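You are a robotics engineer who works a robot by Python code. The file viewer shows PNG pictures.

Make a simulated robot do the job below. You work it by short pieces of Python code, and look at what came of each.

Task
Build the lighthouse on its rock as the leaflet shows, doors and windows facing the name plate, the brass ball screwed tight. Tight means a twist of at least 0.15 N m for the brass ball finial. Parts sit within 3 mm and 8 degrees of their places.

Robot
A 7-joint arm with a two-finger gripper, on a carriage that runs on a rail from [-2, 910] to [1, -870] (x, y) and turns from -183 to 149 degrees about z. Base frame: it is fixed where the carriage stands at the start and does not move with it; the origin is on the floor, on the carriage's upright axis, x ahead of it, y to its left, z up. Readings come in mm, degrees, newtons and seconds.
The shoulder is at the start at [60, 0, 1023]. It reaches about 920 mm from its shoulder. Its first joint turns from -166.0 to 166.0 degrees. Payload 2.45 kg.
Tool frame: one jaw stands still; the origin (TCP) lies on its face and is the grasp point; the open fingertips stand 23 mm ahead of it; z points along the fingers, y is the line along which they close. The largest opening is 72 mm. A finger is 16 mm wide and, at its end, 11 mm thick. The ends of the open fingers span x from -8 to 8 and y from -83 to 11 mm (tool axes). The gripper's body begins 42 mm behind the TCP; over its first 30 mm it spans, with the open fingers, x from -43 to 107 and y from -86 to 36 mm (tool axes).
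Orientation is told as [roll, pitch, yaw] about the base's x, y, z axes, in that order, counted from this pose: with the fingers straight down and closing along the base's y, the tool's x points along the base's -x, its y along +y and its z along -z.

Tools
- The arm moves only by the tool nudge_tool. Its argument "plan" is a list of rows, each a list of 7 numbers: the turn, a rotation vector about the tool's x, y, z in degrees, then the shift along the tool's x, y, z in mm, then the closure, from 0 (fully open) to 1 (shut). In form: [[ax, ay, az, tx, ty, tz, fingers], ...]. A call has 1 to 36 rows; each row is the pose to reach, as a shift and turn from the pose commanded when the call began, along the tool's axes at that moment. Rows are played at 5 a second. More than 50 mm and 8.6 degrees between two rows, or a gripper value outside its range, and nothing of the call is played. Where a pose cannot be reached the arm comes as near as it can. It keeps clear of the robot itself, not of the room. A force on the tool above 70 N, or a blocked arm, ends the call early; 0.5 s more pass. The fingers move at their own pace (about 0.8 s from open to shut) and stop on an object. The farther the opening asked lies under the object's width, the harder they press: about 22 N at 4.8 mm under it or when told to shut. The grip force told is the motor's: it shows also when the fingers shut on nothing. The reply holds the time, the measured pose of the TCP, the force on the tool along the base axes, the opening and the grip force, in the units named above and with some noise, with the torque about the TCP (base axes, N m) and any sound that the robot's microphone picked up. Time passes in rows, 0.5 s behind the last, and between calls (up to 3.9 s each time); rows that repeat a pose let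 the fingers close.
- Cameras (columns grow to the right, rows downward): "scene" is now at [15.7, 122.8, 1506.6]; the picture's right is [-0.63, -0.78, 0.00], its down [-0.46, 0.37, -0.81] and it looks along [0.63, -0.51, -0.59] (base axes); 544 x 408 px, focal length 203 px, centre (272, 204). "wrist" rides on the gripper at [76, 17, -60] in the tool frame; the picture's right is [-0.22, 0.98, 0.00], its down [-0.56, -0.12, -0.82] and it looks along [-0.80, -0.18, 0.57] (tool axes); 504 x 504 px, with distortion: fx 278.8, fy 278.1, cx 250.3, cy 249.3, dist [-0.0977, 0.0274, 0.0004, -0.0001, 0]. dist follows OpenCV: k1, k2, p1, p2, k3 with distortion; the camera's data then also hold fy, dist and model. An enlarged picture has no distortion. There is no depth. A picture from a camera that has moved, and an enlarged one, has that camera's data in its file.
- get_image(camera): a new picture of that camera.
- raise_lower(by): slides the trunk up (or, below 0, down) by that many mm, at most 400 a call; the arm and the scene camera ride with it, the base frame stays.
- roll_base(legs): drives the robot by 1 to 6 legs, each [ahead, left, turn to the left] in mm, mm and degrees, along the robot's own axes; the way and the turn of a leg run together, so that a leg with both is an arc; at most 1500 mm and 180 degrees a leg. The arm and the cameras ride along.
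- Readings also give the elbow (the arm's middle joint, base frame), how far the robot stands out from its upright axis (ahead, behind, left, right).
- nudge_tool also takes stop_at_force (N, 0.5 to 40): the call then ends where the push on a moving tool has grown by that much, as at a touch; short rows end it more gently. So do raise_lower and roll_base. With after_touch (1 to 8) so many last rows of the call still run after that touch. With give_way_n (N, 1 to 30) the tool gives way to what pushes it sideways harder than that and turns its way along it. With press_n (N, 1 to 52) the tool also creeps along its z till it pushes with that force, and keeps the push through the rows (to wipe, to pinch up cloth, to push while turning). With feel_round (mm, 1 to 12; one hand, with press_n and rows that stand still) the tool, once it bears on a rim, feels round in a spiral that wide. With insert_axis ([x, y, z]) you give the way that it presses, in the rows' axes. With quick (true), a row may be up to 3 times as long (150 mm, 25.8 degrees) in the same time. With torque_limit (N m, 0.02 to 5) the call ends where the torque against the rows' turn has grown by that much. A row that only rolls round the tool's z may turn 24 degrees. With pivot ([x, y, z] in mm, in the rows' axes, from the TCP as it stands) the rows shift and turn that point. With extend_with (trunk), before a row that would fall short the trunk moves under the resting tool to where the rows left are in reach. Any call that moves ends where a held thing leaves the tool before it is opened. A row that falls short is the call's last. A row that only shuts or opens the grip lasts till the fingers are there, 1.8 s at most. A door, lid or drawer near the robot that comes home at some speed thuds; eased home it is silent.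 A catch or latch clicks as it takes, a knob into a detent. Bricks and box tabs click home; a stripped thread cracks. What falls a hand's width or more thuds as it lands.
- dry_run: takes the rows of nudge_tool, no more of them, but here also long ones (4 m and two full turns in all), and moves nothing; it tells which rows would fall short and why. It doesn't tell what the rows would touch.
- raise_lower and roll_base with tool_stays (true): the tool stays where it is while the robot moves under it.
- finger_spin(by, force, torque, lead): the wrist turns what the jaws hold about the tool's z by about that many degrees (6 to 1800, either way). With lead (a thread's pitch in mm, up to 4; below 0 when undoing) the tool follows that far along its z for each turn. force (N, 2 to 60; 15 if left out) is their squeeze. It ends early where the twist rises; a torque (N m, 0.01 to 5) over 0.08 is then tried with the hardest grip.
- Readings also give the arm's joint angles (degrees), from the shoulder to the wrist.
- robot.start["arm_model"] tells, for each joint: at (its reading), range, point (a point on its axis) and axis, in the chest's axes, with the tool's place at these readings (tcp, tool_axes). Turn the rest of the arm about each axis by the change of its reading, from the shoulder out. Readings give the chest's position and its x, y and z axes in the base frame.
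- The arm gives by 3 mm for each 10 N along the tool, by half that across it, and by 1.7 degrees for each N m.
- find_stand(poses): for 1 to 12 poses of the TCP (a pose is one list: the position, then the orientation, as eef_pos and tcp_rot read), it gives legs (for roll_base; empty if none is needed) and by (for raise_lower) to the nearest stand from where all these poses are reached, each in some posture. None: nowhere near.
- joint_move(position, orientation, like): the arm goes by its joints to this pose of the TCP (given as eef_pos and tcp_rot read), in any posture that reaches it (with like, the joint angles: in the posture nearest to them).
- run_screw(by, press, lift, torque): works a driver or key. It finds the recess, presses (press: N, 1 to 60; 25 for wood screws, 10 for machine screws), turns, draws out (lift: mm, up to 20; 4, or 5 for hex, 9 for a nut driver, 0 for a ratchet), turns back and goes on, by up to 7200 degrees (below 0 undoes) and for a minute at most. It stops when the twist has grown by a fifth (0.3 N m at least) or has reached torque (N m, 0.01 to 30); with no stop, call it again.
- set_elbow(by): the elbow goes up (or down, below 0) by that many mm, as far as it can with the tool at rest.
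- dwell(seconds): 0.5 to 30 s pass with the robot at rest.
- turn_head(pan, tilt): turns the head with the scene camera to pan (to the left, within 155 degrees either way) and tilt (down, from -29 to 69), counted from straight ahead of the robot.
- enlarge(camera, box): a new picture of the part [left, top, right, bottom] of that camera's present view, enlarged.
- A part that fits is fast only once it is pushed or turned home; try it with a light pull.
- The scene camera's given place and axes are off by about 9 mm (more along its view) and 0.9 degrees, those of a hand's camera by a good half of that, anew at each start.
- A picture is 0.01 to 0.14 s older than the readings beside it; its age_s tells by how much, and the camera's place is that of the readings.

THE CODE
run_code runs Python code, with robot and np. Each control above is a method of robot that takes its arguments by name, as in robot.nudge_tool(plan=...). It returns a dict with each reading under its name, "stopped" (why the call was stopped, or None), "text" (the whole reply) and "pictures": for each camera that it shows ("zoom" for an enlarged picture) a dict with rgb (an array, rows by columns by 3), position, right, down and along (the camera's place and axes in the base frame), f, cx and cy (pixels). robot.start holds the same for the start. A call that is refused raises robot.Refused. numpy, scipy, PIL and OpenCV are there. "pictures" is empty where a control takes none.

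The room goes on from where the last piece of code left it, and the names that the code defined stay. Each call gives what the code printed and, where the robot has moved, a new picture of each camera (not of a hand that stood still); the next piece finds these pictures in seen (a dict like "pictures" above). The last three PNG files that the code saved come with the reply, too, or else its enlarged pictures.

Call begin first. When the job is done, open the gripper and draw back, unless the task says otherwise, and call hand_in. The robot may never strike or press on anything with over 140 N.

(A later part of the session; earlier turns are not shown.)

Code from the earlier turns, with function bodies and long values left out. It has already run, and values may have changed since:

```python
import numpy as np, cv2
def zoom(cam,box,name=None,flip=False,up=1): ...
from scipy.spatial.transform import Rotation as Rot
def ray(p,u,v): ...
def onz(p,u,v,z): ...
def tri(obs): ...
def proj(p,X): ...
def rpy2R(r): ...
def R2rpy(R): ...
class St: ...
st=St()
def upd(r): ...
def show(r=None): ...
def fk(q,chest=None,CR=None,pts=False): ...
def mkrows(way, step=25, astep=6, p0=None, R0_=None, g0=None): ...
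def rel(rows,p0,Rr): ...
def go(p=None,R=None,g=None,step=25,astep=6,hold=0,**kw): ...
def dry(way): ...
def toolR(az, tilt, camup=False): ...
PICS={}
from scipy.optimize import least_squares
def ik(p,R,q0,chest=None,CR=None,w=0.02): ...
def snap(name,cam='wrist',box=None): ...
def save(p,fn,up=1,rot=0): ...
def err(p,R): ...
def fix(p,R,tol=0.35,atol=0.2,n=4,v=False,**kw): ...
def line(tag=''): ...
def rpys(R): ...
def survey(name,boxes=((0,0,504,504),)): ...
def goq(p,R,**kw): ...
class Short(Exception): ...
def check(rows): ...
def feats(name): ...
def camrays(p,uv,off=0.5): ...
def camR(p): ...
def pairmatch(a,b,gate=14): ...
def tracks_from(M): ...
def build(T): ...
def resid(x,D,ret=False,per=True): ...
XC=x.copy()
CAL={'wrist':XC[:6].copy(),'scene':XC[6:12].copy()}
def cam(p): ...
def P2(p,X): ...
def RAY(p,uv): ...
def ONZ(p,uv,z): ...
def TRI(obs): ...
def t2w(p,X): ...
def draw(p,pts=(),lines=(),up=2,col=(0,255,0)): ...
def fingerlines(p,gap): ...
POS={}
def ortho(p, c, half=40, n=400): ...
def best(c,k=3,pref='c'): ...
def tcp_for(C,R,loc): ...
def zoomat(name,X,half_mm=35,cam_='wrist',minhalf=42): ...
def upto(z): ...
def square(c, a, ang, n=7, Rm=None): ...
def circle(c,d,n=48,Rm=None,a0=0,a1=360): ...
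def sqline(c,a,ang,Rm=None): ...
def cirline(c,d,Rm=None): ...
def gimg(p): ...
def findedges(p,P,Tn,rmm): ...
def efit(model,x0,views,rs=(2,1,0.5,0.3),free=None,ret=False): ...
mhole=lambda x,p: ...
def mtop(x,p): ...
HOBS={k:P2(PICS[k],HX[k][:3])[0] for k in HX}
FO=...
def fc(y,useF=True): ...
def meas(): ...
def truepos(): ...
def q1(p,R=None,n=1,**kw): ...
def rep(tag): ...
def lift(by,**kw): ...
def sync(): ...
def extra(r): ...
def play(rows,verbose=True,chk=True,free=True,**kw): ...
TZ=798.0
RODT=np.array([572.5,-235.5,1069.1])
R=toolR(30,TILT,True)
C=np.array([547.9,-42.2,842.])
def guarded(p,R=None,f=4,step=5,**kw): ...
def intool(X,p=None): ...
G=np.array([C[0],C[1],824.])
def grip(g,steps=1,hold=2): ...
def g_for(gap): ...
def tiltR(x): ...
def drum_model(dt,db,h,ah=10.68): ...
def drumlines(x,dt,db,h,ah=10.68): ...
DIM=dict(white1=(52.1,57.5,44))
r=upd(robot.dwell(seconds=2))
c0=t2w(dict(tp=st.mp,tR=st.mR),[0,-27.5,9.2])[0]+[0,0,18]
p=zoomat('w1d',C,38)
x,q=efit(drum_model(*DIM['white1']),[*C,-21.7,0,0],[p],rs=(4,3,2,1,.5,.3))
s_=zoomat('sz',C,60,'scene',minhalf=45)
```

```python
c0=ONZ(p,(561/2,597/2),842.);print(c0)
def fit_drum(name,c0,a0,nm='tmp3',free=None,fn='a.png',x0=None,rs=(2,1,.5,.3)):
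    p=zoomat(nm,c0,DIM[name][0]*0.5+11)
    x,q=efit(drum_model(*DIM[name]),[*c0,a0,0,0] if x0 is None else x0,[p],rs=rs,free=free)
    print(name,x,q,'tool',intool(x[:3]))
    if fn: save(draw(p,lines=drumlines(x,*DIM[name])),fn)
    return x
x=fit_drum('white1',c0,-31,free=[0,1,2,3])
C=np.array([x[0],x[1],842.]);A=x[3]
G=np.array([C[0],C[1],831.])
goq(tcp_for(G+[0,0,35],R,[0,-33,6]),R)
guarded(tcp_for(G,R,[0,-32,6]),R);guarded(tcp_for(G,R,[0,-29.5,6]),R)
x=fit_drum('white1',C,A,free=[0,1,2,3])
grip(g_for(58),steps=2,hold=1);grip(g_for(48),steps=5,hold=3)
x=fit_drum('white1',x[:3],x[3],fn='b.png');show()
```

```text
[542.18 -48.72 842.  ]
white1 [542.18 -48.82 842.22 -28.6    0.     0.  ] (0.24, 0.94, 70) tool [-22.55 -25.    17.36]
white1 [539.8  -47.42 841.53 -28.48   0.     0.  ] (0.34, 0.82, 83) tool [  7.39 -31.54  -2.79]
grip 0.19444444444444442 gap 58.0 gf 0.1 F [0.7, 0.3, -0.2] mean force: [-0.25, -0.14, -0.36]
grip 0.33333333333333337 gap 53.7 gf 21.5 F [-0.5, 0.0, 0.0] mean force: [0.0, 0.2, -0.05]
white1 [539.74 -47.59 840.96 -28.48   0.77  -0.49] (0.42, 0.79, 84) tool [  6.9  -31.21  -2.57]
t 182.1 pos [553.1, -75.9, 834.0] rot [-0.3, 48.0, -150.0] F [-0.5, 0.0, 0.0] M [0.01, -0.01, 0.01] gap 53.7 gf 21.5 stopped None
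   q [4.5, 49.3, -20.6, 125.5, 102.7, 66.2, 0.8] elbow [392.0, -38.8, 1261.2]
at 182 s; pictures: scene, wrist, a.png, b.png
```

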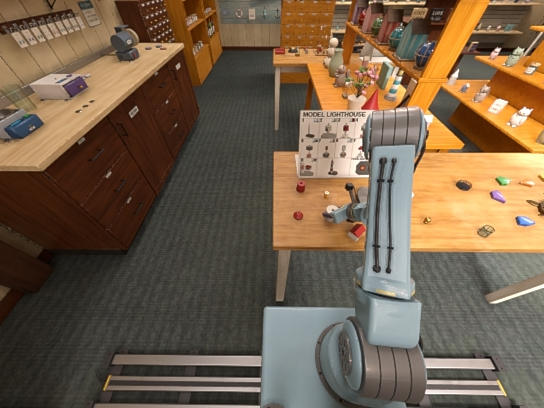

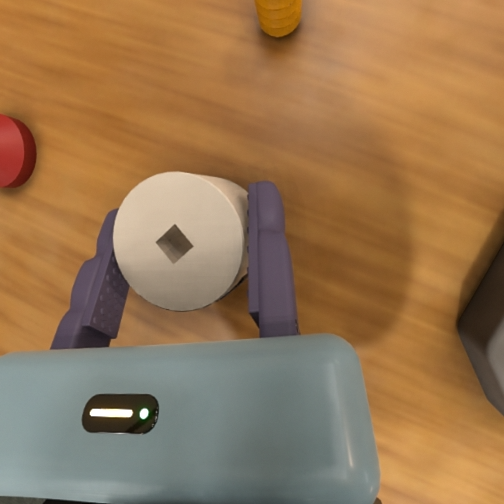

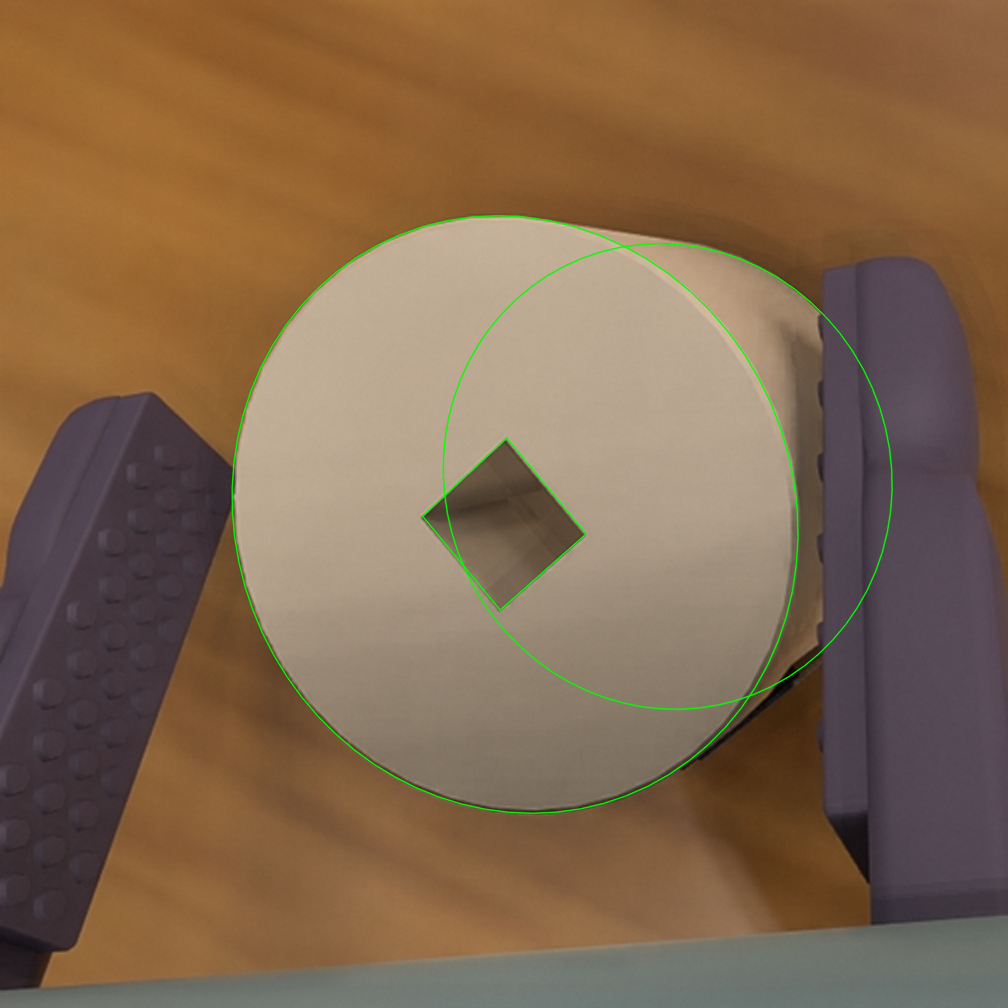

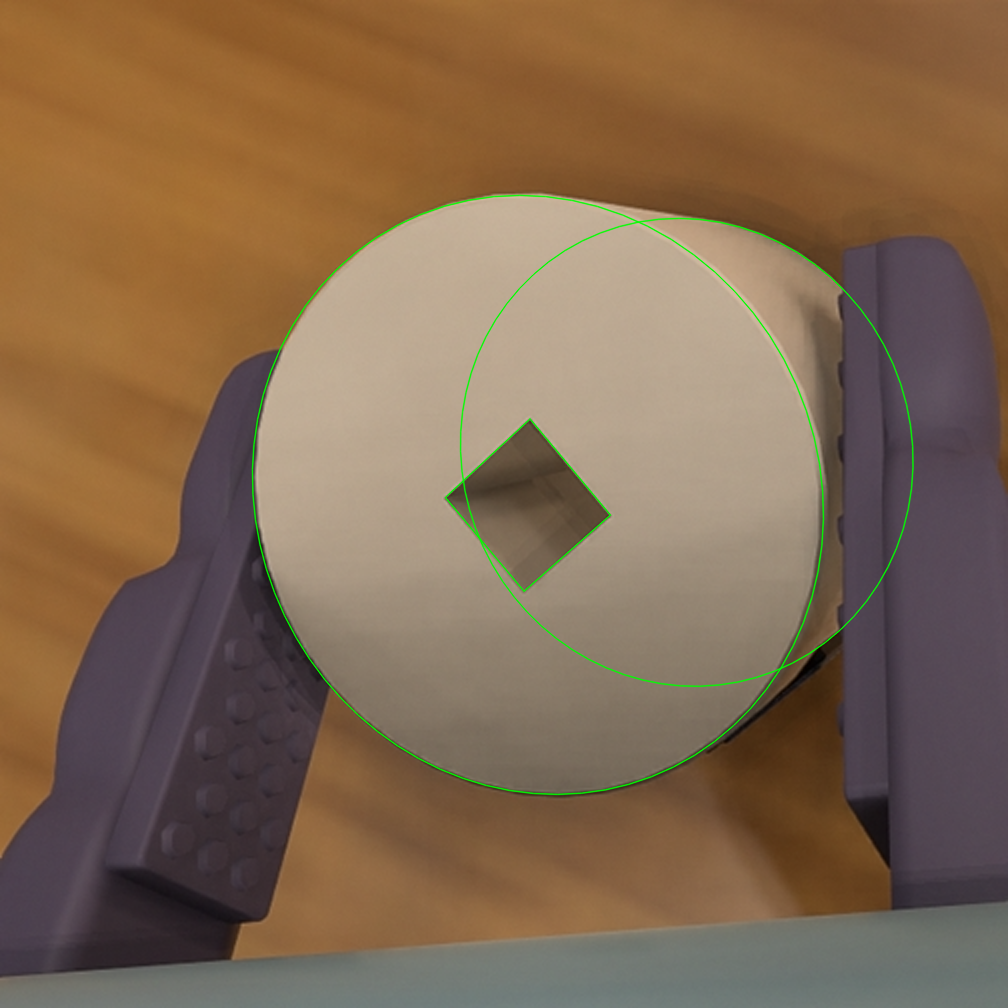

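```python
for k in ['c2','c5','f0','d1_0','d2_0','d3_0','d6_0','e0_0','e1_0','w1a','w1b','w1c','w1d','tmp3']:
    p=PICS[k];print(k,(np.array(p['position'])-p['tp'])@p['tR'],np.degrees(Rot.from_matrix(p['tR'].T@camR(p)).as_rotvec()))
r=robot.get_image(camera='wrist');print(r['text'],r['taken'])
p=PICS['tmp3']
save(draw(p,lines=fingerlines(p,53.7)),'a.png')
```

```text
c2 [ 74.52  16.71 -58.78] [-39.13 -48.82  93.59]
c5 [ 76.14  17.38 -58.81] [-39.09 -48.77  93.64]
f0 [ 75.21  17.3  -57.42] [-39.11 -48.85  93.7 ]
d1_0 [ 76.97  16.85 -60.41] [-39.01 -48.62  93.69]
d2_0 [ 76.94  16.08 -58.79] [-39.08 -48.82  93.68]
d3_0 [ 75.31  15.56 -57.98] [-39.04 -48.84  93.63]
d6_0 [ 75.26  18.07 -58.15] [-39.26 -48.9   93.62]
e0_0 [ 76.32  16.12 -60.02] [-39.14 -48.81  93.7 ]
e1_0 [ 75.74  16.77 -58.15] [-39.16 -48.96  93.54]
w1a [ 76.13  16.61 -59.35] [-39.15 -48.86  93.65]
w1b [ 75.34  16.29 -59.63] [-39.24 -48.9   93.75]
w1c [ 76.16  17.04 -58.37] [-39.09 -48.73  93.73]
w1d [ 76.16  17.04 -58.37] [-39.09 -48.73  93.73]
tmp3 [ 75.83  14.04 -59.93] [-39.02 -48.79  93.58]
taken
at 182 s; pictures: a.png
```

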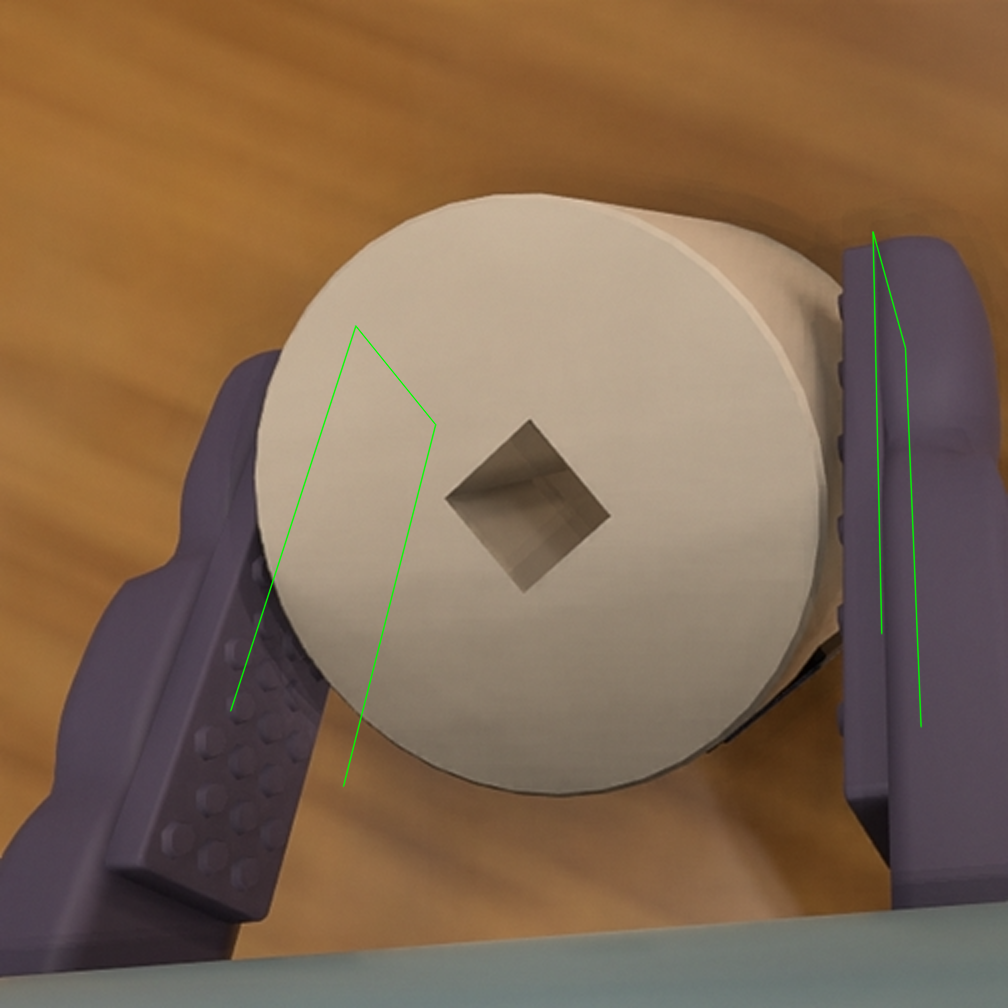

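```python
MR0=Rot.from_rotvec(np.radians([-39.11,-48.82,93.66])).as_matrix();MP0=np.array([76,17,-60.])
MODE={'w':1.0}
def cam(p):
    c=CAL[p['cam']];R=camR(p);o=np.array(p['position'])
    if p['cam']=='wrist':
        w=MODE['w']
        o=w*(p['tp']+p['tR']@MP0)+(1-w)*o
        if MODE.get('rot',True): R=p['tR']@MR0
    return o+R@c[:3], R@Rot.from_rotvec(np.radians(c[3:])).as_matrix()
CALold=CAL['wrist'].copy()
def fc(y,useF=True):
    CAL['wrist']=y[:6];out=[]
    for k,uv in HOBS.items():
        p=PICS[k];o,R=cam(p);d=(y[6:9]-o)@R[:,2]
        out+=list((P2(p,y[6:9])[0]-uv)/p['f']*d/(0.1+d*0.001))
    if useF:
      for k,X,uv in FO:
        p=PICS[k];out+=list((P2(p,t2w(p,X))[0]-uv)/p['f']*115/0.5)
    out+=list((y[3:6]-XC[3:6])/0.15);out+=list((y[:3]-XC[:3])/2.5)
    return np.array(out)
for w in (0,0.5,1):
    MODE['w']=w
    s=least_squares(fc,np.r_[XC[:6],POS['redA']],args=(False,));print(w,s.cost,s.x);print(s.fun)
```

```text
0 21.797640847550625 [  -0.49   -0.51   -5.69   -0.02   -0.25    0.65  450.91 -287.15  842.37]
[-0.33 -2.16  0.88 -1.93 -0.39  1.03 -1.44  0.15  0.95 -0.25  2.14  1.71
 -2.05  1.39 -0.76  2.06  0.81 -1.8   0.25  0.64  0.21 -1.93  1.81 -0.01
  0.1   0.01  0.43  0.  ]
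0.5 16.141629520330305 [  -0.78   -0.63   -5.83   -0.05   -0.17    0.63  450.63 -287.59  842.32]
[-0.09 -2.23  0.15 -0.27 -0.98  0.09 -1.51  0.54 -0.47 -0.52  1.68  1.06
  0.82  1.1  -0.04  1.77  0.77 -2.37  0.33  1.45 -0.26 -1.6   1.63  0.55
 -0.03 -0.11  0.38 -0.05]
1 28.403433635299013 [  -1.02   -0.77   -6.06   -0.09   -0.09    0.61  450.35 -288.03  842.22]
[ 0.14 -2.33 -0.55  1.39 -1.58 -0.82 -1.55  0.9  -1.91 -0.78  1.26  0.39
  3.67  0.82  0.62  1.51  0.74 -2.95  0.42  2.26 -0.73 -1.26  1.39  1.08
 -0.17 -0.2   0.33 -0.15]
at 182 s; pictures: none, as the robot has not moved
```

```python
def fc2(y):
    MODE['w']=0.5;a=fc(y,False);MODE['w']=1.0;out=[]
    for k,X,uv in FO:
        p=PICS[k];out+=list((P2(p,t2w(p,X))[0]-uv)/p['f']*115/0.3)
    return np.r_[a*0.6,out]
s=least_squares(fc2,np.r_[XC[:6],POS['redA']]);print(s.x,s.fun[-12:]);CAL['wrist']=s.x[:6].copy();MODE['w']=1.0
x=fit_drum('white1',x[:3],x[3],fn=None,rs=(4,3,2,1,.5,.3))
for i in range(5):
    q1(st.p+[0,0,3],n=3);show();print(extra(st.last))
    x=fit_drum('white1',x[:3]+[0,0,1.5],x[3],fn='a.png',rs=(3,2,1,.5,.3))
    if st.last['finger_gap']<52.5: break
```

```text
[  -0.62   -2.31   -5.2    -0.26   -0.02    0.48  451.11 -287.2   840.97] [-0.28 -0.82  0.64  1.    2.09 -1.94  3.11 -0.05 -1.91 -0.27 -2.45 -0.61]
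white1 [542.34 -49.94 839.95 -28.3    0.52  -0.47] (0.3, 0.78, 85) tool [  6.87 -27.86  -1.11]
t 182.8 pos [553.1, -76.7, 838.4] rot [-0.3, 48.0, -149.9] F [0.1, -0.1, -1.0] M [-0.04, 0.0, -0.03] gap 53.7 gf 21.6 stopped None
   q [4.5, 48.8, -20.7, 125.6, 102.2, 65.9, 1.4] elbow [387.3, -40.3, 1264.0]
mean force: [0.03, -0.29, -0.38]
white1 [542.48 -50.96 844.65 -27.8    0.45  -0.23] (0.26, 0.78, 81) tool [  7.14 -27.6   -1.27]
t 183.5 pos [552.7, -75.6, 840.8] rot [-0.3, 48.0, -149.9] F [-0.7, -0.1, -0.9] M [-0.01, 0.0, -0.01] gap 53.7 gf 21.1 stopped None
   q [4.4, 48.3, -20.8, 125.7, 102.2, 65.7, 1.8] elbow [383.3, -37.5, 1265.8]
mean force: [-0.15, -0.27, -1.23]
white1 [542.08 -49.85 847.05 -28.07   0.44  -0.25] (0.29, 0.78, 80) tool [  7.14 -27.61  -1.27]
t 184.2 pos [553.1, -75.5, 844.3] rot [-0.2, 48.0, -149.9] F [0.3, -0.4, 0.3] M [-0.05, 0.01, 0.03] gap 53.7 gf 21.2 stopped None
   q [4.3, 47.9, -20.9, 125.8, 101.9, 65.4, 2.2] elbow [383.8, -37.1, 1271.5]
mean force: [0.25, 0.32, -0.77]
white1 [542.5  -49.7  850.45 -28.04   0.44  -0.31] (0.3, 0.8, 82) tool [  7.09 -27.64  -1.22]
t 184.9 pos [553.7, -75.5, 845.9] rot [-0.2, 48.0, -149.9] F [0.2, -0.4, -0.1] M [-0.03, 0.0, 0.0] gap 53.7 gf 22.1 stopped None
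   q [4.2, 47.5, -21.0, 125.7, 101.7, 65.1, 2.8] elbow [380.9, -38.6, 1272.5]
mean force: [-0.12, -0.05, -0.9]
white1 [543.1  -49.7  852.09 -28.15   0.39  -0.34] (0.32, 0.85, 82) tool [  7.12 -27.64  -1.25]
t 185.6 pos [554.5, -76.8, 849.1] rot [-0.3, 48.0, -149.9] F [0.2, -0.5, -0.4] M [-0.02, -0.02, 0.01] gap 53.7 gf 20.9 stopped None
   q [4.3, 47.1, -21.1, 125.7, 101.3, 64.9, 3.3] elbow [378.7, -36.8, 1273.1]
mean force: [-0.23, -0.29, -0.5]
white1 [543.88 -51.02 855.27 -27.82   0.55  -0.27] (0.31, 0.84, 82) tool [  7.09 -27.64  -1.2 ]
at 186 s; pictures: scene, wrist, a.png
```

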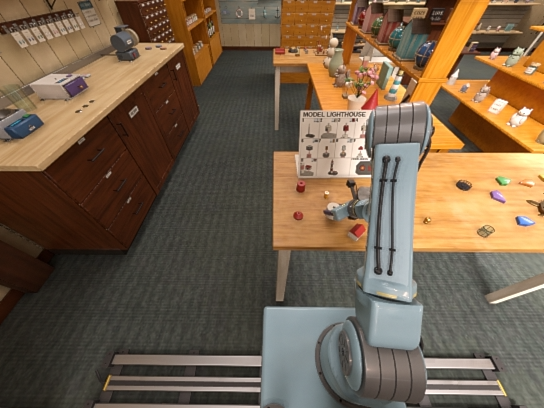

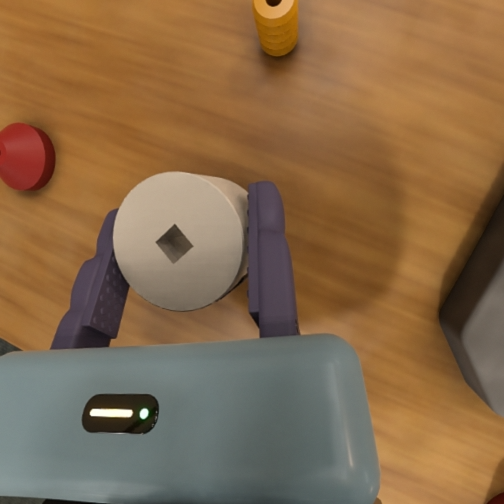

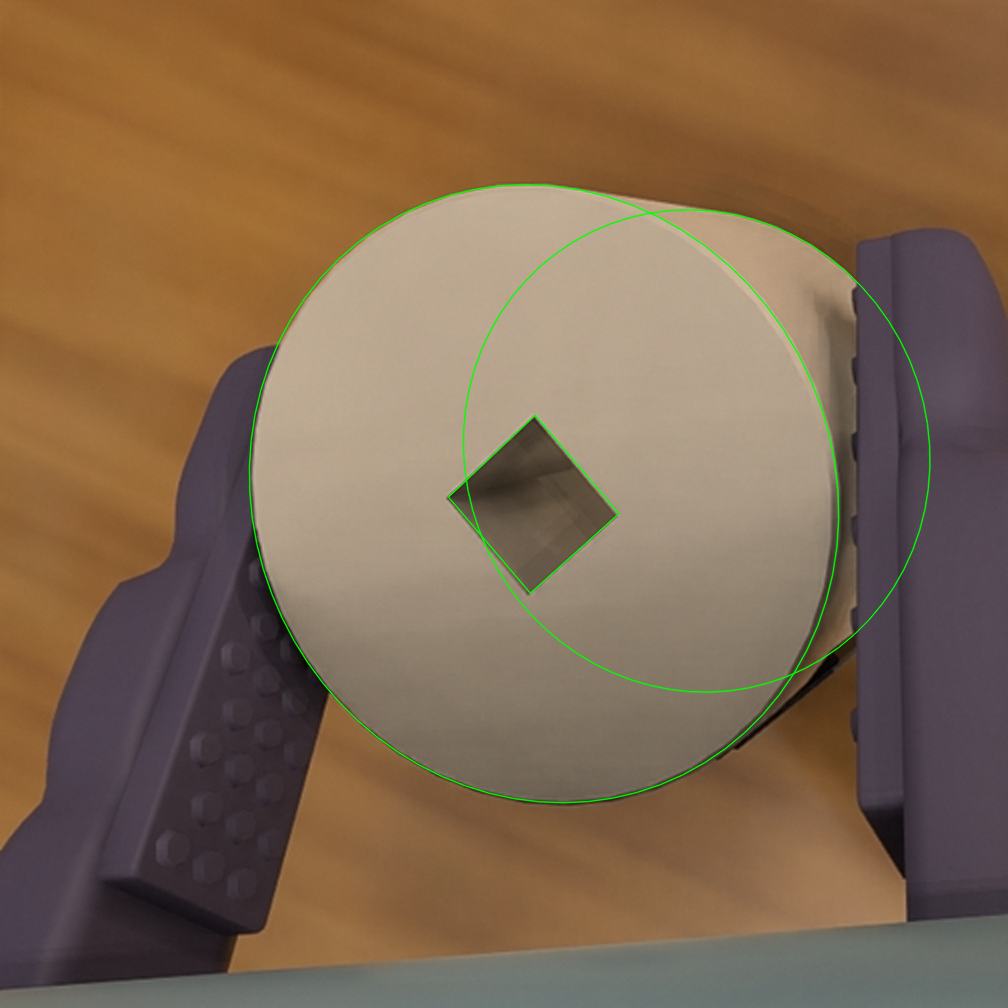

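```python
def mcirc(x,p): return circle(x[:3],x[3],n=32)
def snapc(name,box):  # picture whose pose is the commanded one
    p=snap(name,box=box);p['tp']=st.p.copy();p['tR']=st.R.copy();return p
base=st.p.copy()
p=snapc('t',(230,0,320,90));save(p,'a.png',2)
p0=p
def shift(p):
    a=cv2.cvtColor(p0['rgb'],cv2.COLOR_RGB2GRAY)[60:330,130:380];b=cv2.cvtColor(p['rgb'],cv2.COLOR_RGB2GRAY)
    res=cv2.matchTemplate(b,a,cv2.TM_CCOEFF_NORMED);_,m,_,l=cv2.minMaxLoc(res);return np.array(l)-[130,60],round(m,2)
print(p['f']/140,'px/mm')
for d in ([0,0,-5],[0,0,0],[3,0,0],[0,0,0],[0,3,0],[0,0,0],[0,0,-5],[0,0,0],[-3,0,0],[0,0,0],[.3,0,0],[.6,0,0],[.9,0,0],[1.2,0,0],[1.5,0,0],[0,0,0]):
    play([(base+d,st.R,st.grip)]*2,verbose=False,chk=False,free=False)
    p=snapc('t2',(230,0,320,90));print(d,shift(p),st.mp-st.p,st.last['finger_gap'])
```

```text
9.628571428571428 px/mm
[0, 0, -5] (array([  8, -28]), 0.89) [ 0.21 -0.7  -0.47] 53.7
[0, 0, 0] (array([12,  0]), 0.98) [-0.79 -0.1   0.53] 53.7
[3, 0, 0] (array([ 2, 22]), 0.96) [-0.09  1.5  -1.17] 53.7
[0, 0, 0] (array([15, -6]), 0.99) [-0.69 -0.7   0.43] 53.7
[0, 3, 0] (array([49, -7]), 0.95) [-1.49  1.6  -0.67] 53.7
[0, 0, 0] (array([ 22, -14]), 0.97) [-2.39  1.   -0.87] 53.7
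[0, 0, -5] (array([ 20, -44]), 0.84) [-0.99  0.9  -1.07] 53.7
[0, 0, 0] (array([ 21, -16]), 0.97) [ 0.11  1.7  -2.07] 53.7
[-3, 0, 0] (array([ 26, -48]), 0.91) [-0.59  0.6  -0.57] 53.7
[0, 0, 0] (array([ 14, -15]), 0.98) [-0.89  0.4  -0.07] 53.7
[0.3, 0, 0] (array([ 14, -13]), 0.98) [-1.19  0.3   0.13] 53.7
[0.6, 0, 0] (array([ 9, -2]), 0.99) [-0.89  0.9  -0.37] 53.7
[0.9, 0, 0] (array([10, -2]), 0.99) [-1.09  0.9  -0.37] 53.7
[1.2, 0, 0] (array([ 5, 14]), 0.97) [ 0.21  0.2  -0.47] 53.7
[1.5, 0, 0] (array([ 5, 13]), 0.97) [-0.09  0.2  -0.57] 53.7
[0, 0, 0] (array([10,  4]), 0.98) [-0.39  1.1  -0.17] 53.7
at 194 s; pictures: scene, wrist, a.png
```

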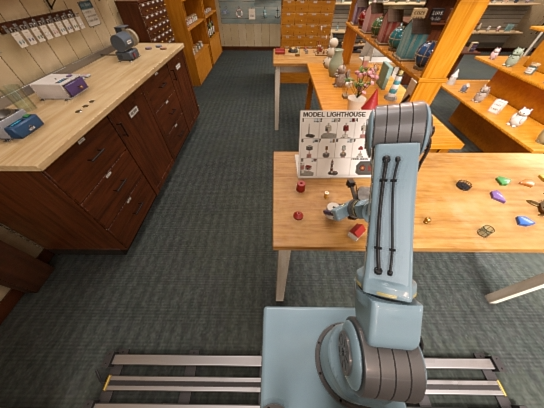

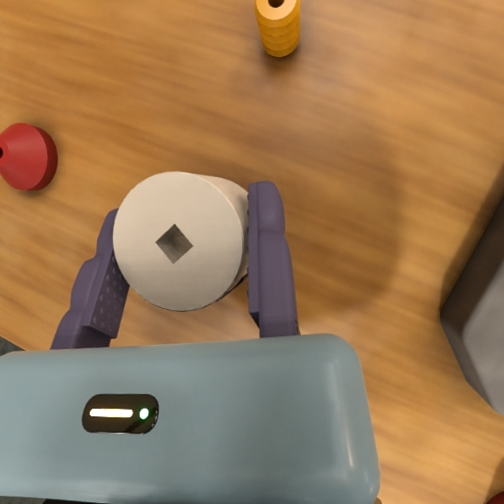

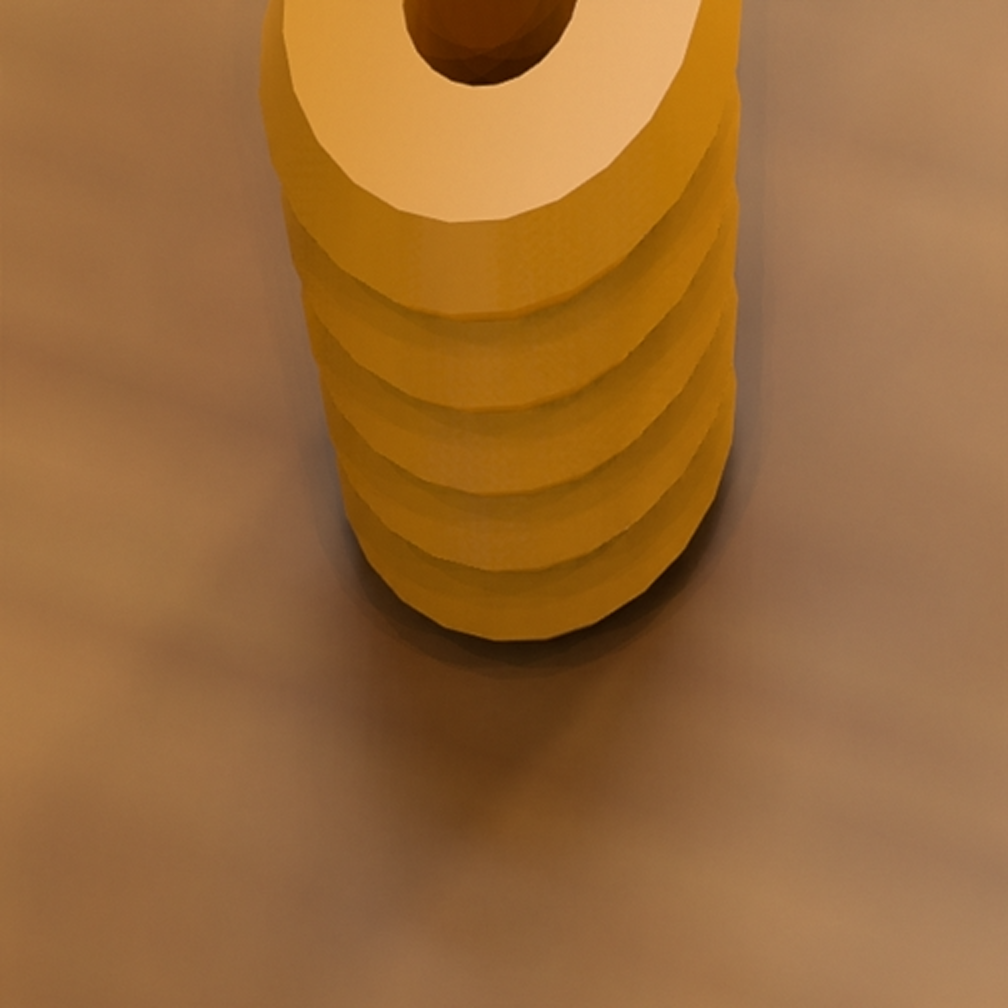

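```python
class Held: pass
H=Held()
def world_from_hand():
    c=st.mp+st.mR@H.c; Rw=st.mR@H.R
    n=Rw[:,2]; rx,ry=np.degrees(-n[1]),np.degrees(n[0])
    Rm=Rot.from_rotvec(np.radians([rx,ry,0])).as_matrix(); ex=Rm.T@Rw[:,0]
    return np.array([*c,np.degrees(np.arctan2(ex[1],ex[0])),rx,ry])
def set_hand(name,x):
    H.name=name;H.c=intool(x[:3]);H.R=st.mR.T@tiltR(x)@Rot.from_euler('z',x[3],degrees=True).as_matrix()
def refit(fn='a.png',rs=(1.5,1,.5,.3),upd_=True):
    x0=world_from_hand();x=fit_drum(H.name,x0[:3],x0[3],x0=x0,fn=fn,rs=rs)
    if upd_: set_hand(H.name,x)
    return x
x=fit_drum('white1',t2w(dict(tp=st.mp,tR=st.mR),[7.1,-27.6,-1.2])[0],-28,fn=None);set_hand('white1',x)
def pose_for(top,ang,level=True):
    # tool pose that puts the held part's top centre at 'top', hole angle 'ang', upright
    Rw=Rot.from_euler('z',ang,degrees=True).as_matrix();R=Rw@H.R.T
    return np.array(top,float)-R@H.c,R
ROCKA=-3.4
top=x[:3].copy()
pp,Rp=pose_for(top,ROCKA);print(pp,R2rpy(Rp))
goq(pp+[0,0,5],Rp,step=8,astep=3);show();refit(None)
goq(st.p+[0,0,25],Rp,step=8);refit(None);show()
```

```text
white1 [542.34 -49.34 855.8  -28.03   0.4   -0.33] (0.44, 0.75, 81) tool [  7.17 -27.67  -1.21]
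[562.7  -68.5  849.72] [   0.07   47.52 -125.07]
t 196.3 pos [560.8, -67.4, 853.1] rot [-0.1, 47.6, -125.0] F [-0.1, 0.3, -0.5] M [0.0, 0.0, -0.01] gap 53.7 gf 21.5 stopped None
   q [9.5, 48.6, -17.6, 114.7, 71.9, 68.6, 5.6] elbow [382.5, -63.3, 1264.4]
white1 [540.55 -48.51 860.    -3.33  -0.83  -0.32] (0.25, 0.96, 82) tool [  7.7  -27.43  -1.76]
white1 [541.53 -48.7  886.59  -3.13  -0.91  -0.3 ] (0.27, 0.99, 81) tool [  7.69 -27.44  -1.75]
t 197.5 pos [561.8, -67.6, 879.7] rot [-0.1, 47.6, -125.0] F [0.4, 0.0, -0.5] M [-0.01, -0.01, -0.02] gap 53.7 gf 21.1 stopped None
   q [9.0, 45.3, -18.4, 115.1, 69.3, 68.9, 8.9] elbow [368.5, -61.8, 1282.4]
at 197 s; pictures: scene, wrist, 493_zoom.png, 497_zoom.png, 501_zoom.png
```

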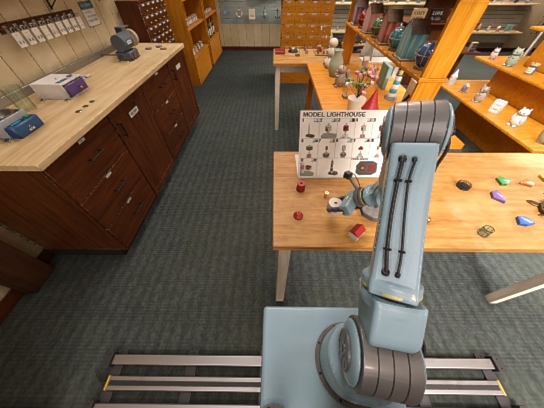

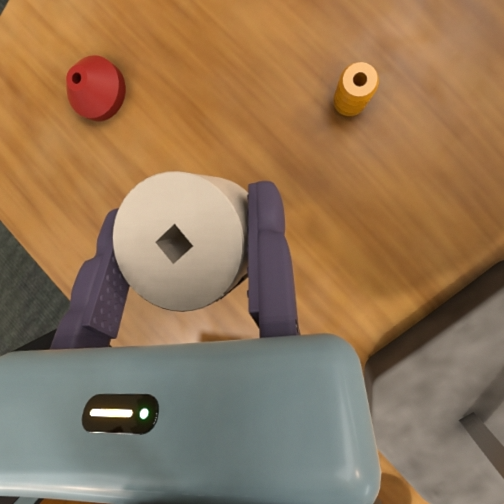

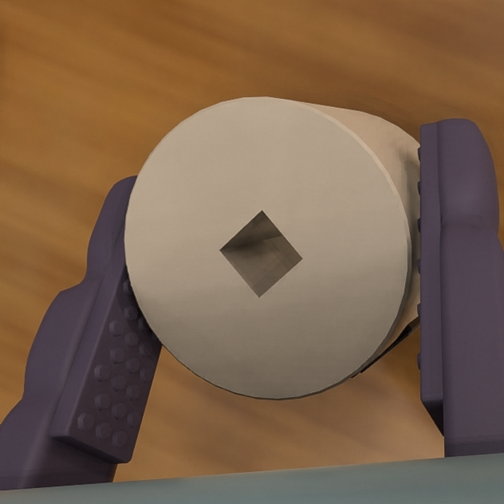

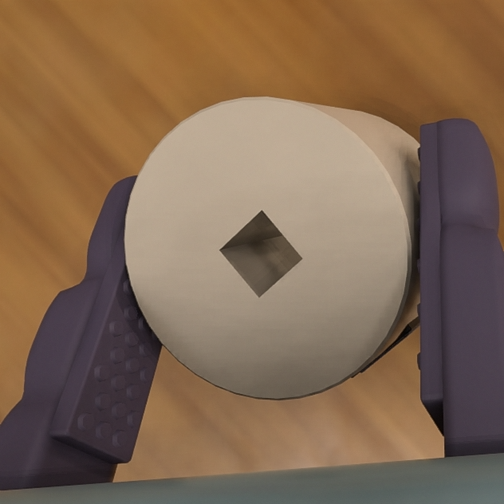

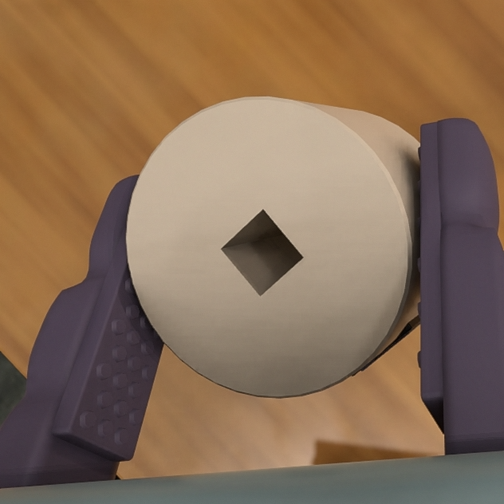

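```python
Rp=rpy2R([-0.2,47.9,-125.1])
H.c=np.array([7.4,-27.55,-1.5]);H.R=Rp.T@Rot.from_euler('z',ROCKA,degrees=True).as_matrix()
def top_to(top,R=None,**kw):
    R=st.R if R is None else R
    return np.array(top,float)-R@H.c
fw=np.array([np.cos(np.radians(55)),np.sin(np.radians(55)),0])
goq(top_to([541,-50,1135],Rp),Rp,step=12);print(st.last['finger_gap'])
goq(top_to([*(RODT-fw*55)[:2],1135],Rp),Rp,step=12);show()
goq(top_to([*(RODT-fw*55)[:2],1090],Rp),Rp,step=12);show()
refit('a.png',upd_=False)
p=zoomat('tip',RODT,10)
save(draw(p,lines=[cirline(RODT,4),cirline(RODT-[0,0,1.2],6)]),'b.png')
```

```text
53.7
t 206.6 pos [561.8, -300.8, 1127.8] rot [-0.5, 48.0, -125.3] F [0.7, 0.4, -1.3] M [0.0, 0.02, 0.01] gap 53.7 gf 21.4 stopped None
   q [31.8, 38.3, -21.8, 73.5, 22.9, 110.4, 27.8] elbow [287.5, -157.1, 1322.6]
t 207.9 pos [559.3, -297.8, 1083.8] rot [-0.4, 47.9, -125.3] F [-0.5, -0.5, -0.6] M [-0.01, -0.02, -0.01] gap 53.7 gf 21.3 stopped None
   q [30.4, 40.1, -23.3, 78.5, 26.7, 106.0, 24.4] elbow [301.7, -158.7, 1311.0]
white1 [ 539.06 -278.89 1090.78   -3.32   -0.46   -0.32] (0.25, 0.9, 81) tool [  7.68 -27.46  -1.71]
at 208 s; pictures: scene, wrist, a.png, b.png
```

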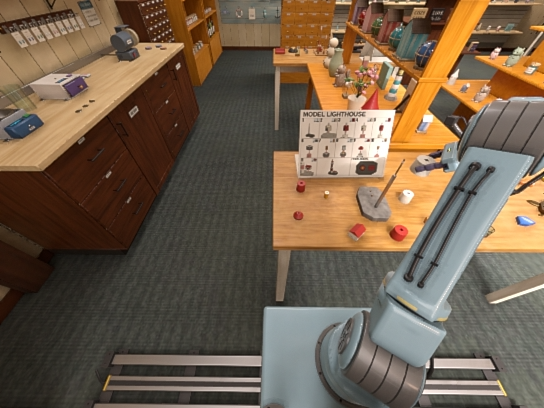

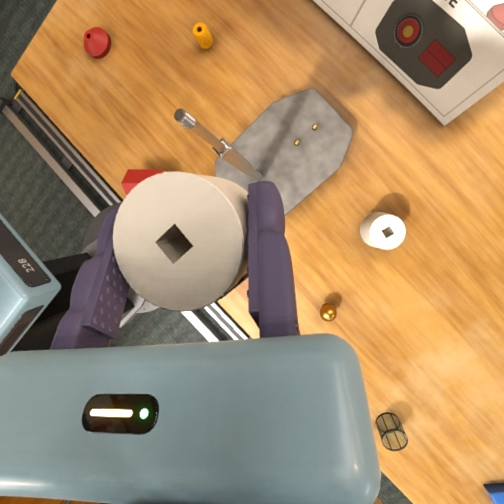

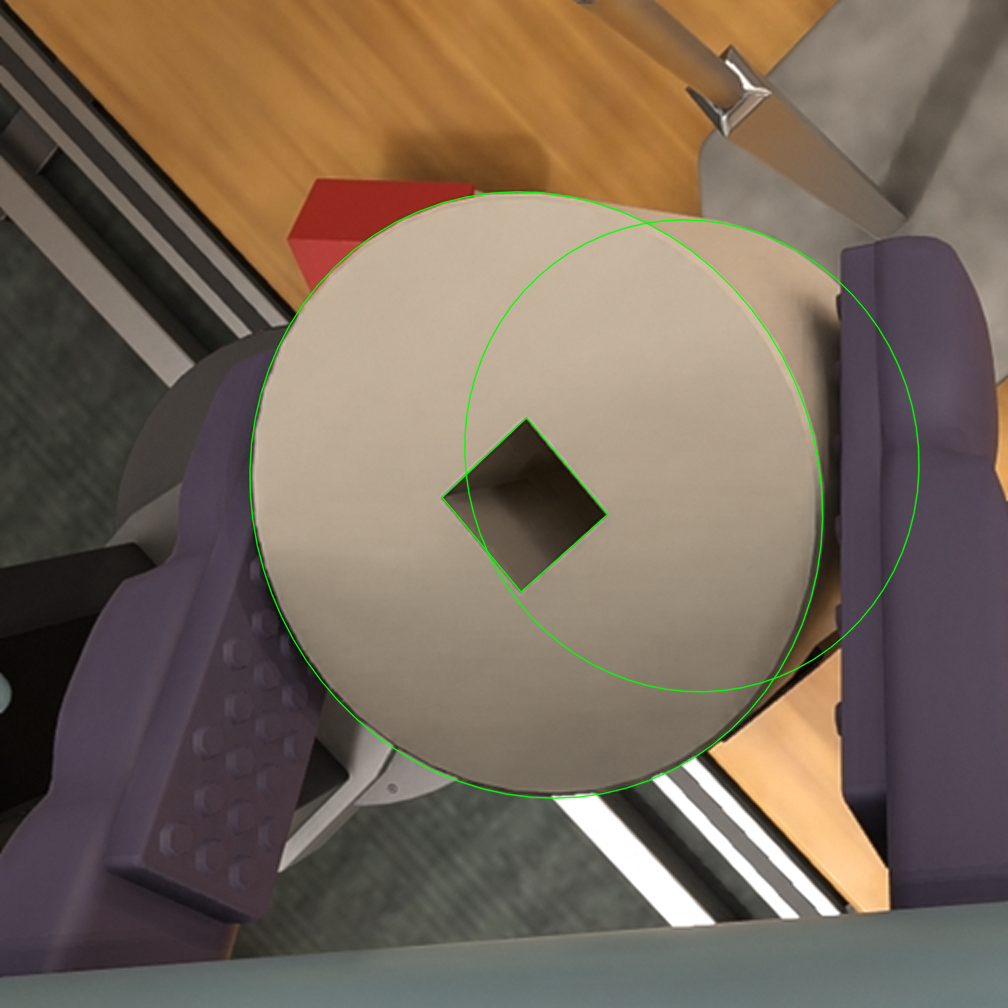

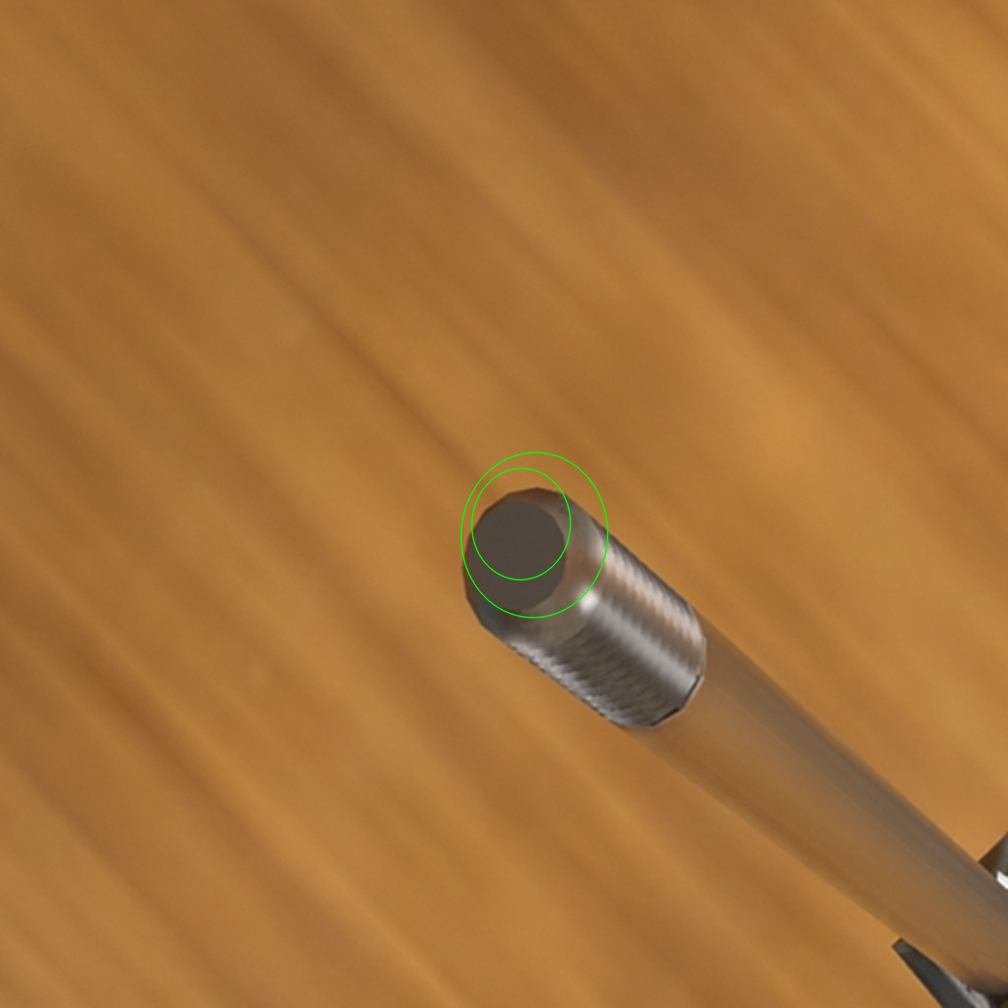

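```python
MODE['w']=0.5
k=1.5
obs=[(PICS[f'e{i}_0'],u*k,v*k) for i,(u,v) in enumerate([(151,173),(146,158),(151,162),(167,171),(166,187)])]+[(PICS['tip'],259,278)]
X,e=TRI(obs);print(X,e)
MODE['w']=1.0
print(ONZ(PICS['tip'],(259,278),X[2]),st.mp-st.p)
RODT=X.copy()
goq(top_to([*(RODT-fw*55)[:2],RODT[2]+44+15],Rp),Rp,step=12)
goq(top_to([*RODT[:2],RODT[2]+44+15],Rp),Rp,step=12)
goq(top_to([*RODT[:2],RODT[2]+44+5],Rp),Rp,step=12);show()
print(world_from_hand())
s_=zoomat('sz',RODT+[0,0,20],60,'scene',minhalf=45);save(s_,'b.png',2)
r=guarded(top_to([*RODT[:2],RODT[2]-4],Rp),Rp,f=3,step=3);show()
x=refit('a.png',upd_=False)
```

```text
[ 573.08 -235.62 1068.92] [0.43, 0.67, 0.23, 0.71, 0.62, 1.06]
[ 571.58 -236.1  1068.92] [-1.78  1.48  0.32]
t 211.3 pos [594.6, -255.0, 1111.7] rot [-0.4, 47.9, -125.3] F [-0.4, -0.3, -0.3] M [-0.03, -0.02, 0.0] gap 53.7 gf 21.0 stopped None
   q [25.0, 38.4, -23.8, 76.7, 28.9, 104.1, 31.5] elbow [309.0, -135.7, 1321.6]
[ 574.27 -236.06 1118.33   -3.45    0.08    0.11]
t 215.2 pos [595.0, -255.1, 1056.8] rot [-0.4, 47.9, -125.3] F [0.5, 0.6, -0.8] M [-0.01, 0.0, -0.01] gap 53.7 gf 21.3 stopped None
   q [24.9, 41.3, -23.2, 81.1, 33.0, 98.7, 28.0] elbow [323.1, -137.2, 1306.1]
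white1 [ 574.75 -236.19 1063.72   -3.27   -0.44   -0.29] (0.3, 0.99, 81) tool [  7.63 -27.47  -1.68]
at 215 s; pictures: scene, wrist, b.png, a.png
```

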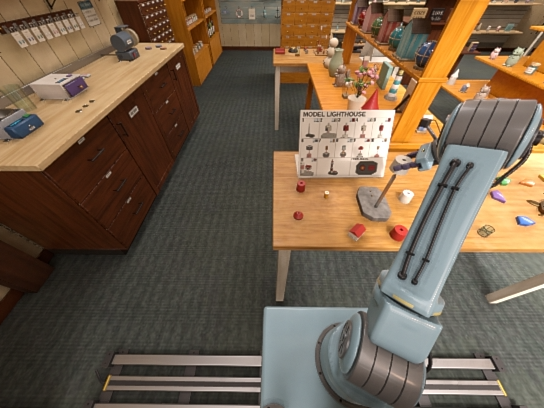

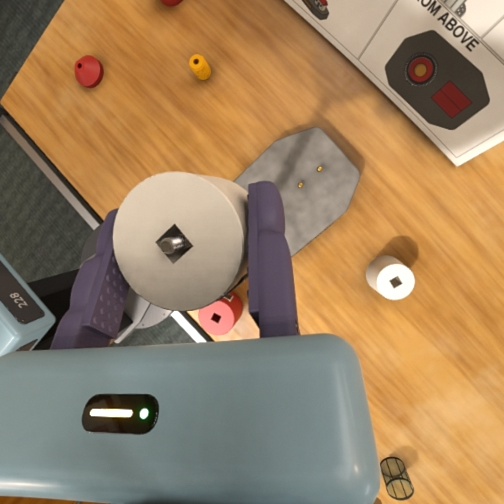

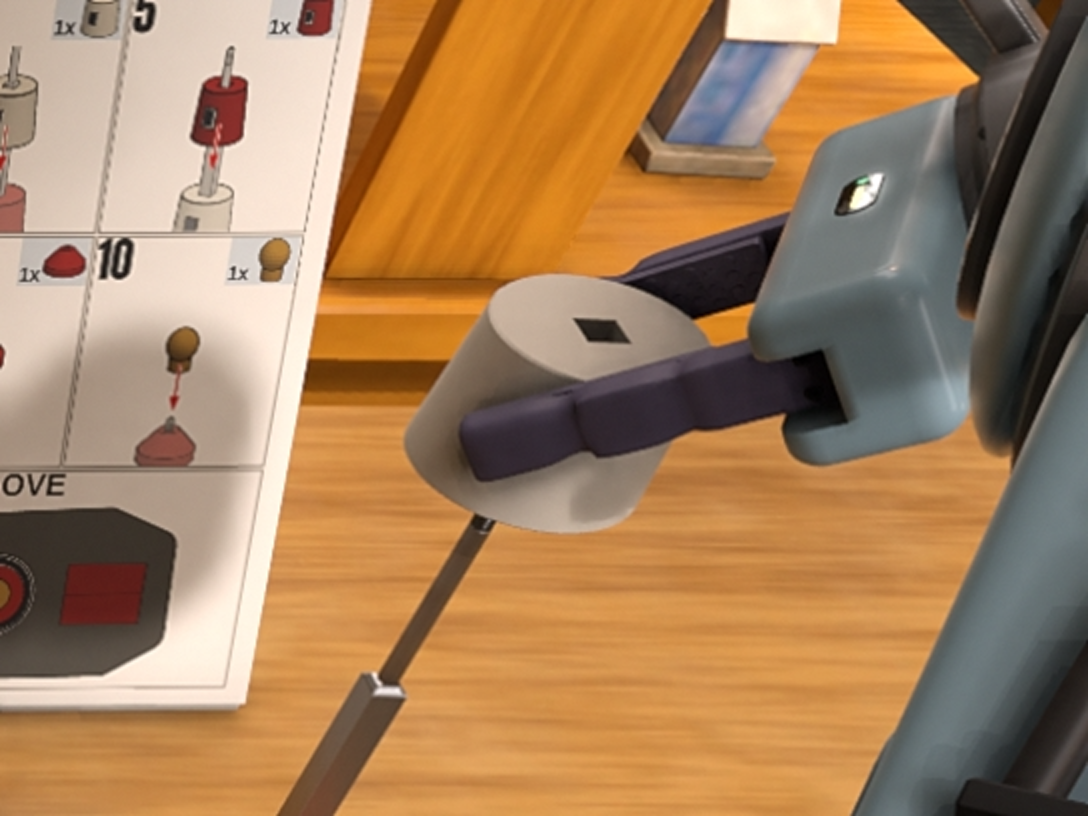

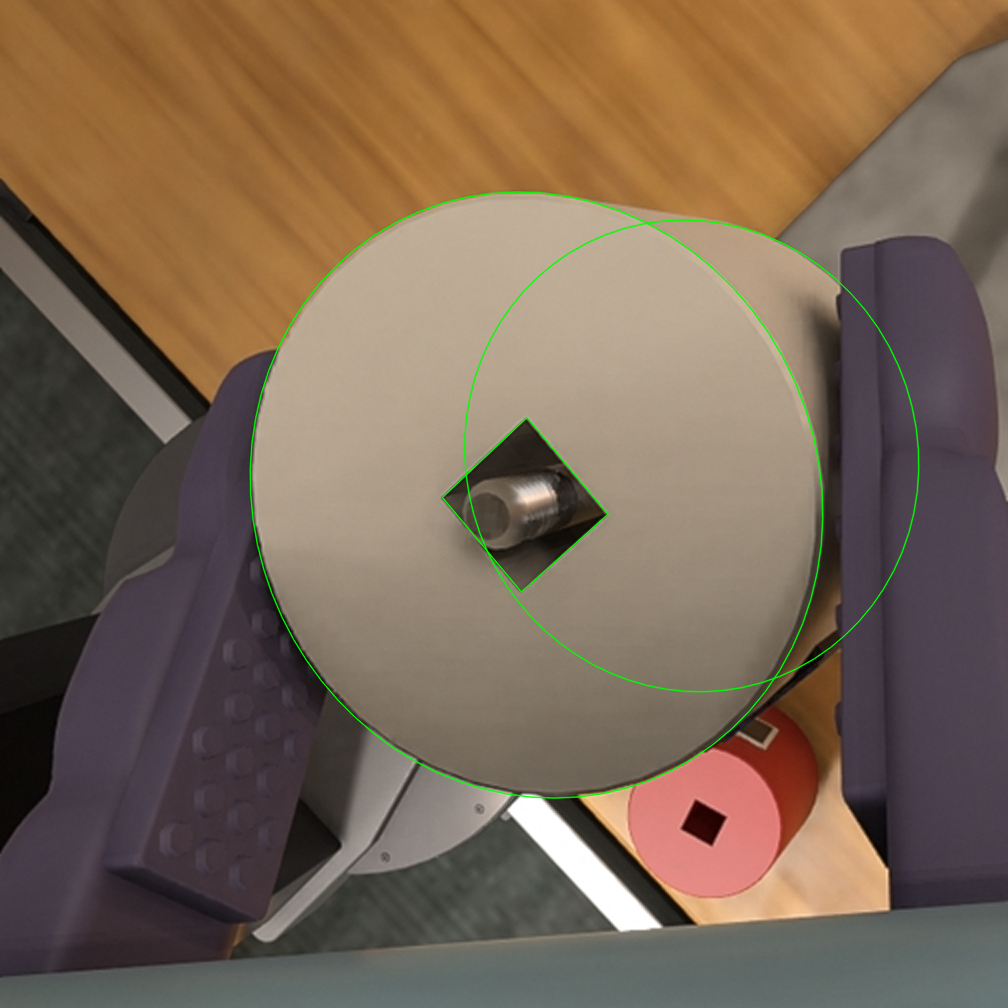

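```python
tp=ONZ(PICS['tmp3'],(244,258.5),RODT[2]);print(tp,tp[:2]-x[:2],st.mp-st.p)
def meanF(t=1.0):
    r=upd(robot.dwell(seconds=t));return np.array(r['mean force'])
print(meanF())
r=guarded(top_to([*RODT[:2],1030],Rp),Rp,f=4,step=2,);show();print(meanF())
x=refit('a.png',upd_=False)
```

```text
[ 574.01 -235.89 1068.92] [-0.74  0.3 ] [ 1.37 -0.49 -1.37]
[ 0.07  0.04 -0.79]
TEXT: stopped in row 16: the force on the tool changed by as much as was asked; the commanded pose now lies on the row's line, as far along as the tool got
STOPPED stopped in row 16: the force on the tool changed by as much as was asked; the commanded pose now lies on the row's line, as far along as the tool got
t 219.8 pos [594.6, -254.0, 1031.7] rot [-0.8, 47.8, -125.5] F [-3.7, 1.2, -1.4] M [0.03, 0.09, 0.04] gap 53.7 gf 21.4 stopped stopped in row 16: the force on the tool changed by as much as was asked; the commanded pose now lies on the row's line, as far along as the tool got
   q [25.0, 43.0, -22.9, 82.8, 34.7, 96.4, 26.4] elbow [327.6, -139.2, 1297.9]
t 219.8 pos [594.6, -254.0, 1031.7] rot [-0.8, 47.8, -125.5] F [-3.7, 1.2, -1.4] M [0.03, 0.09, 0.04] gap 53.7 gf 21.4 stopped stopped in row 16: the force on the tool changed by as much as was asked; the commanded pose now lies on the row's line, as far along as the tool got
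   q [25.0, 43.0, -22.9, 82.8, 34.7, 96.4, 26.4] elbow [327.6, -139.2, 1297.9]
[-3.11  0.92 -1.18]
white1 [ 574.36 -235.09 1038.85   -3.24   -0.46   -0.07] (0.25, 0.94, 77) tool [  7.66 -27.48  -1.7 ]
at 221 s; pictures: scene, wrist, a.png
```

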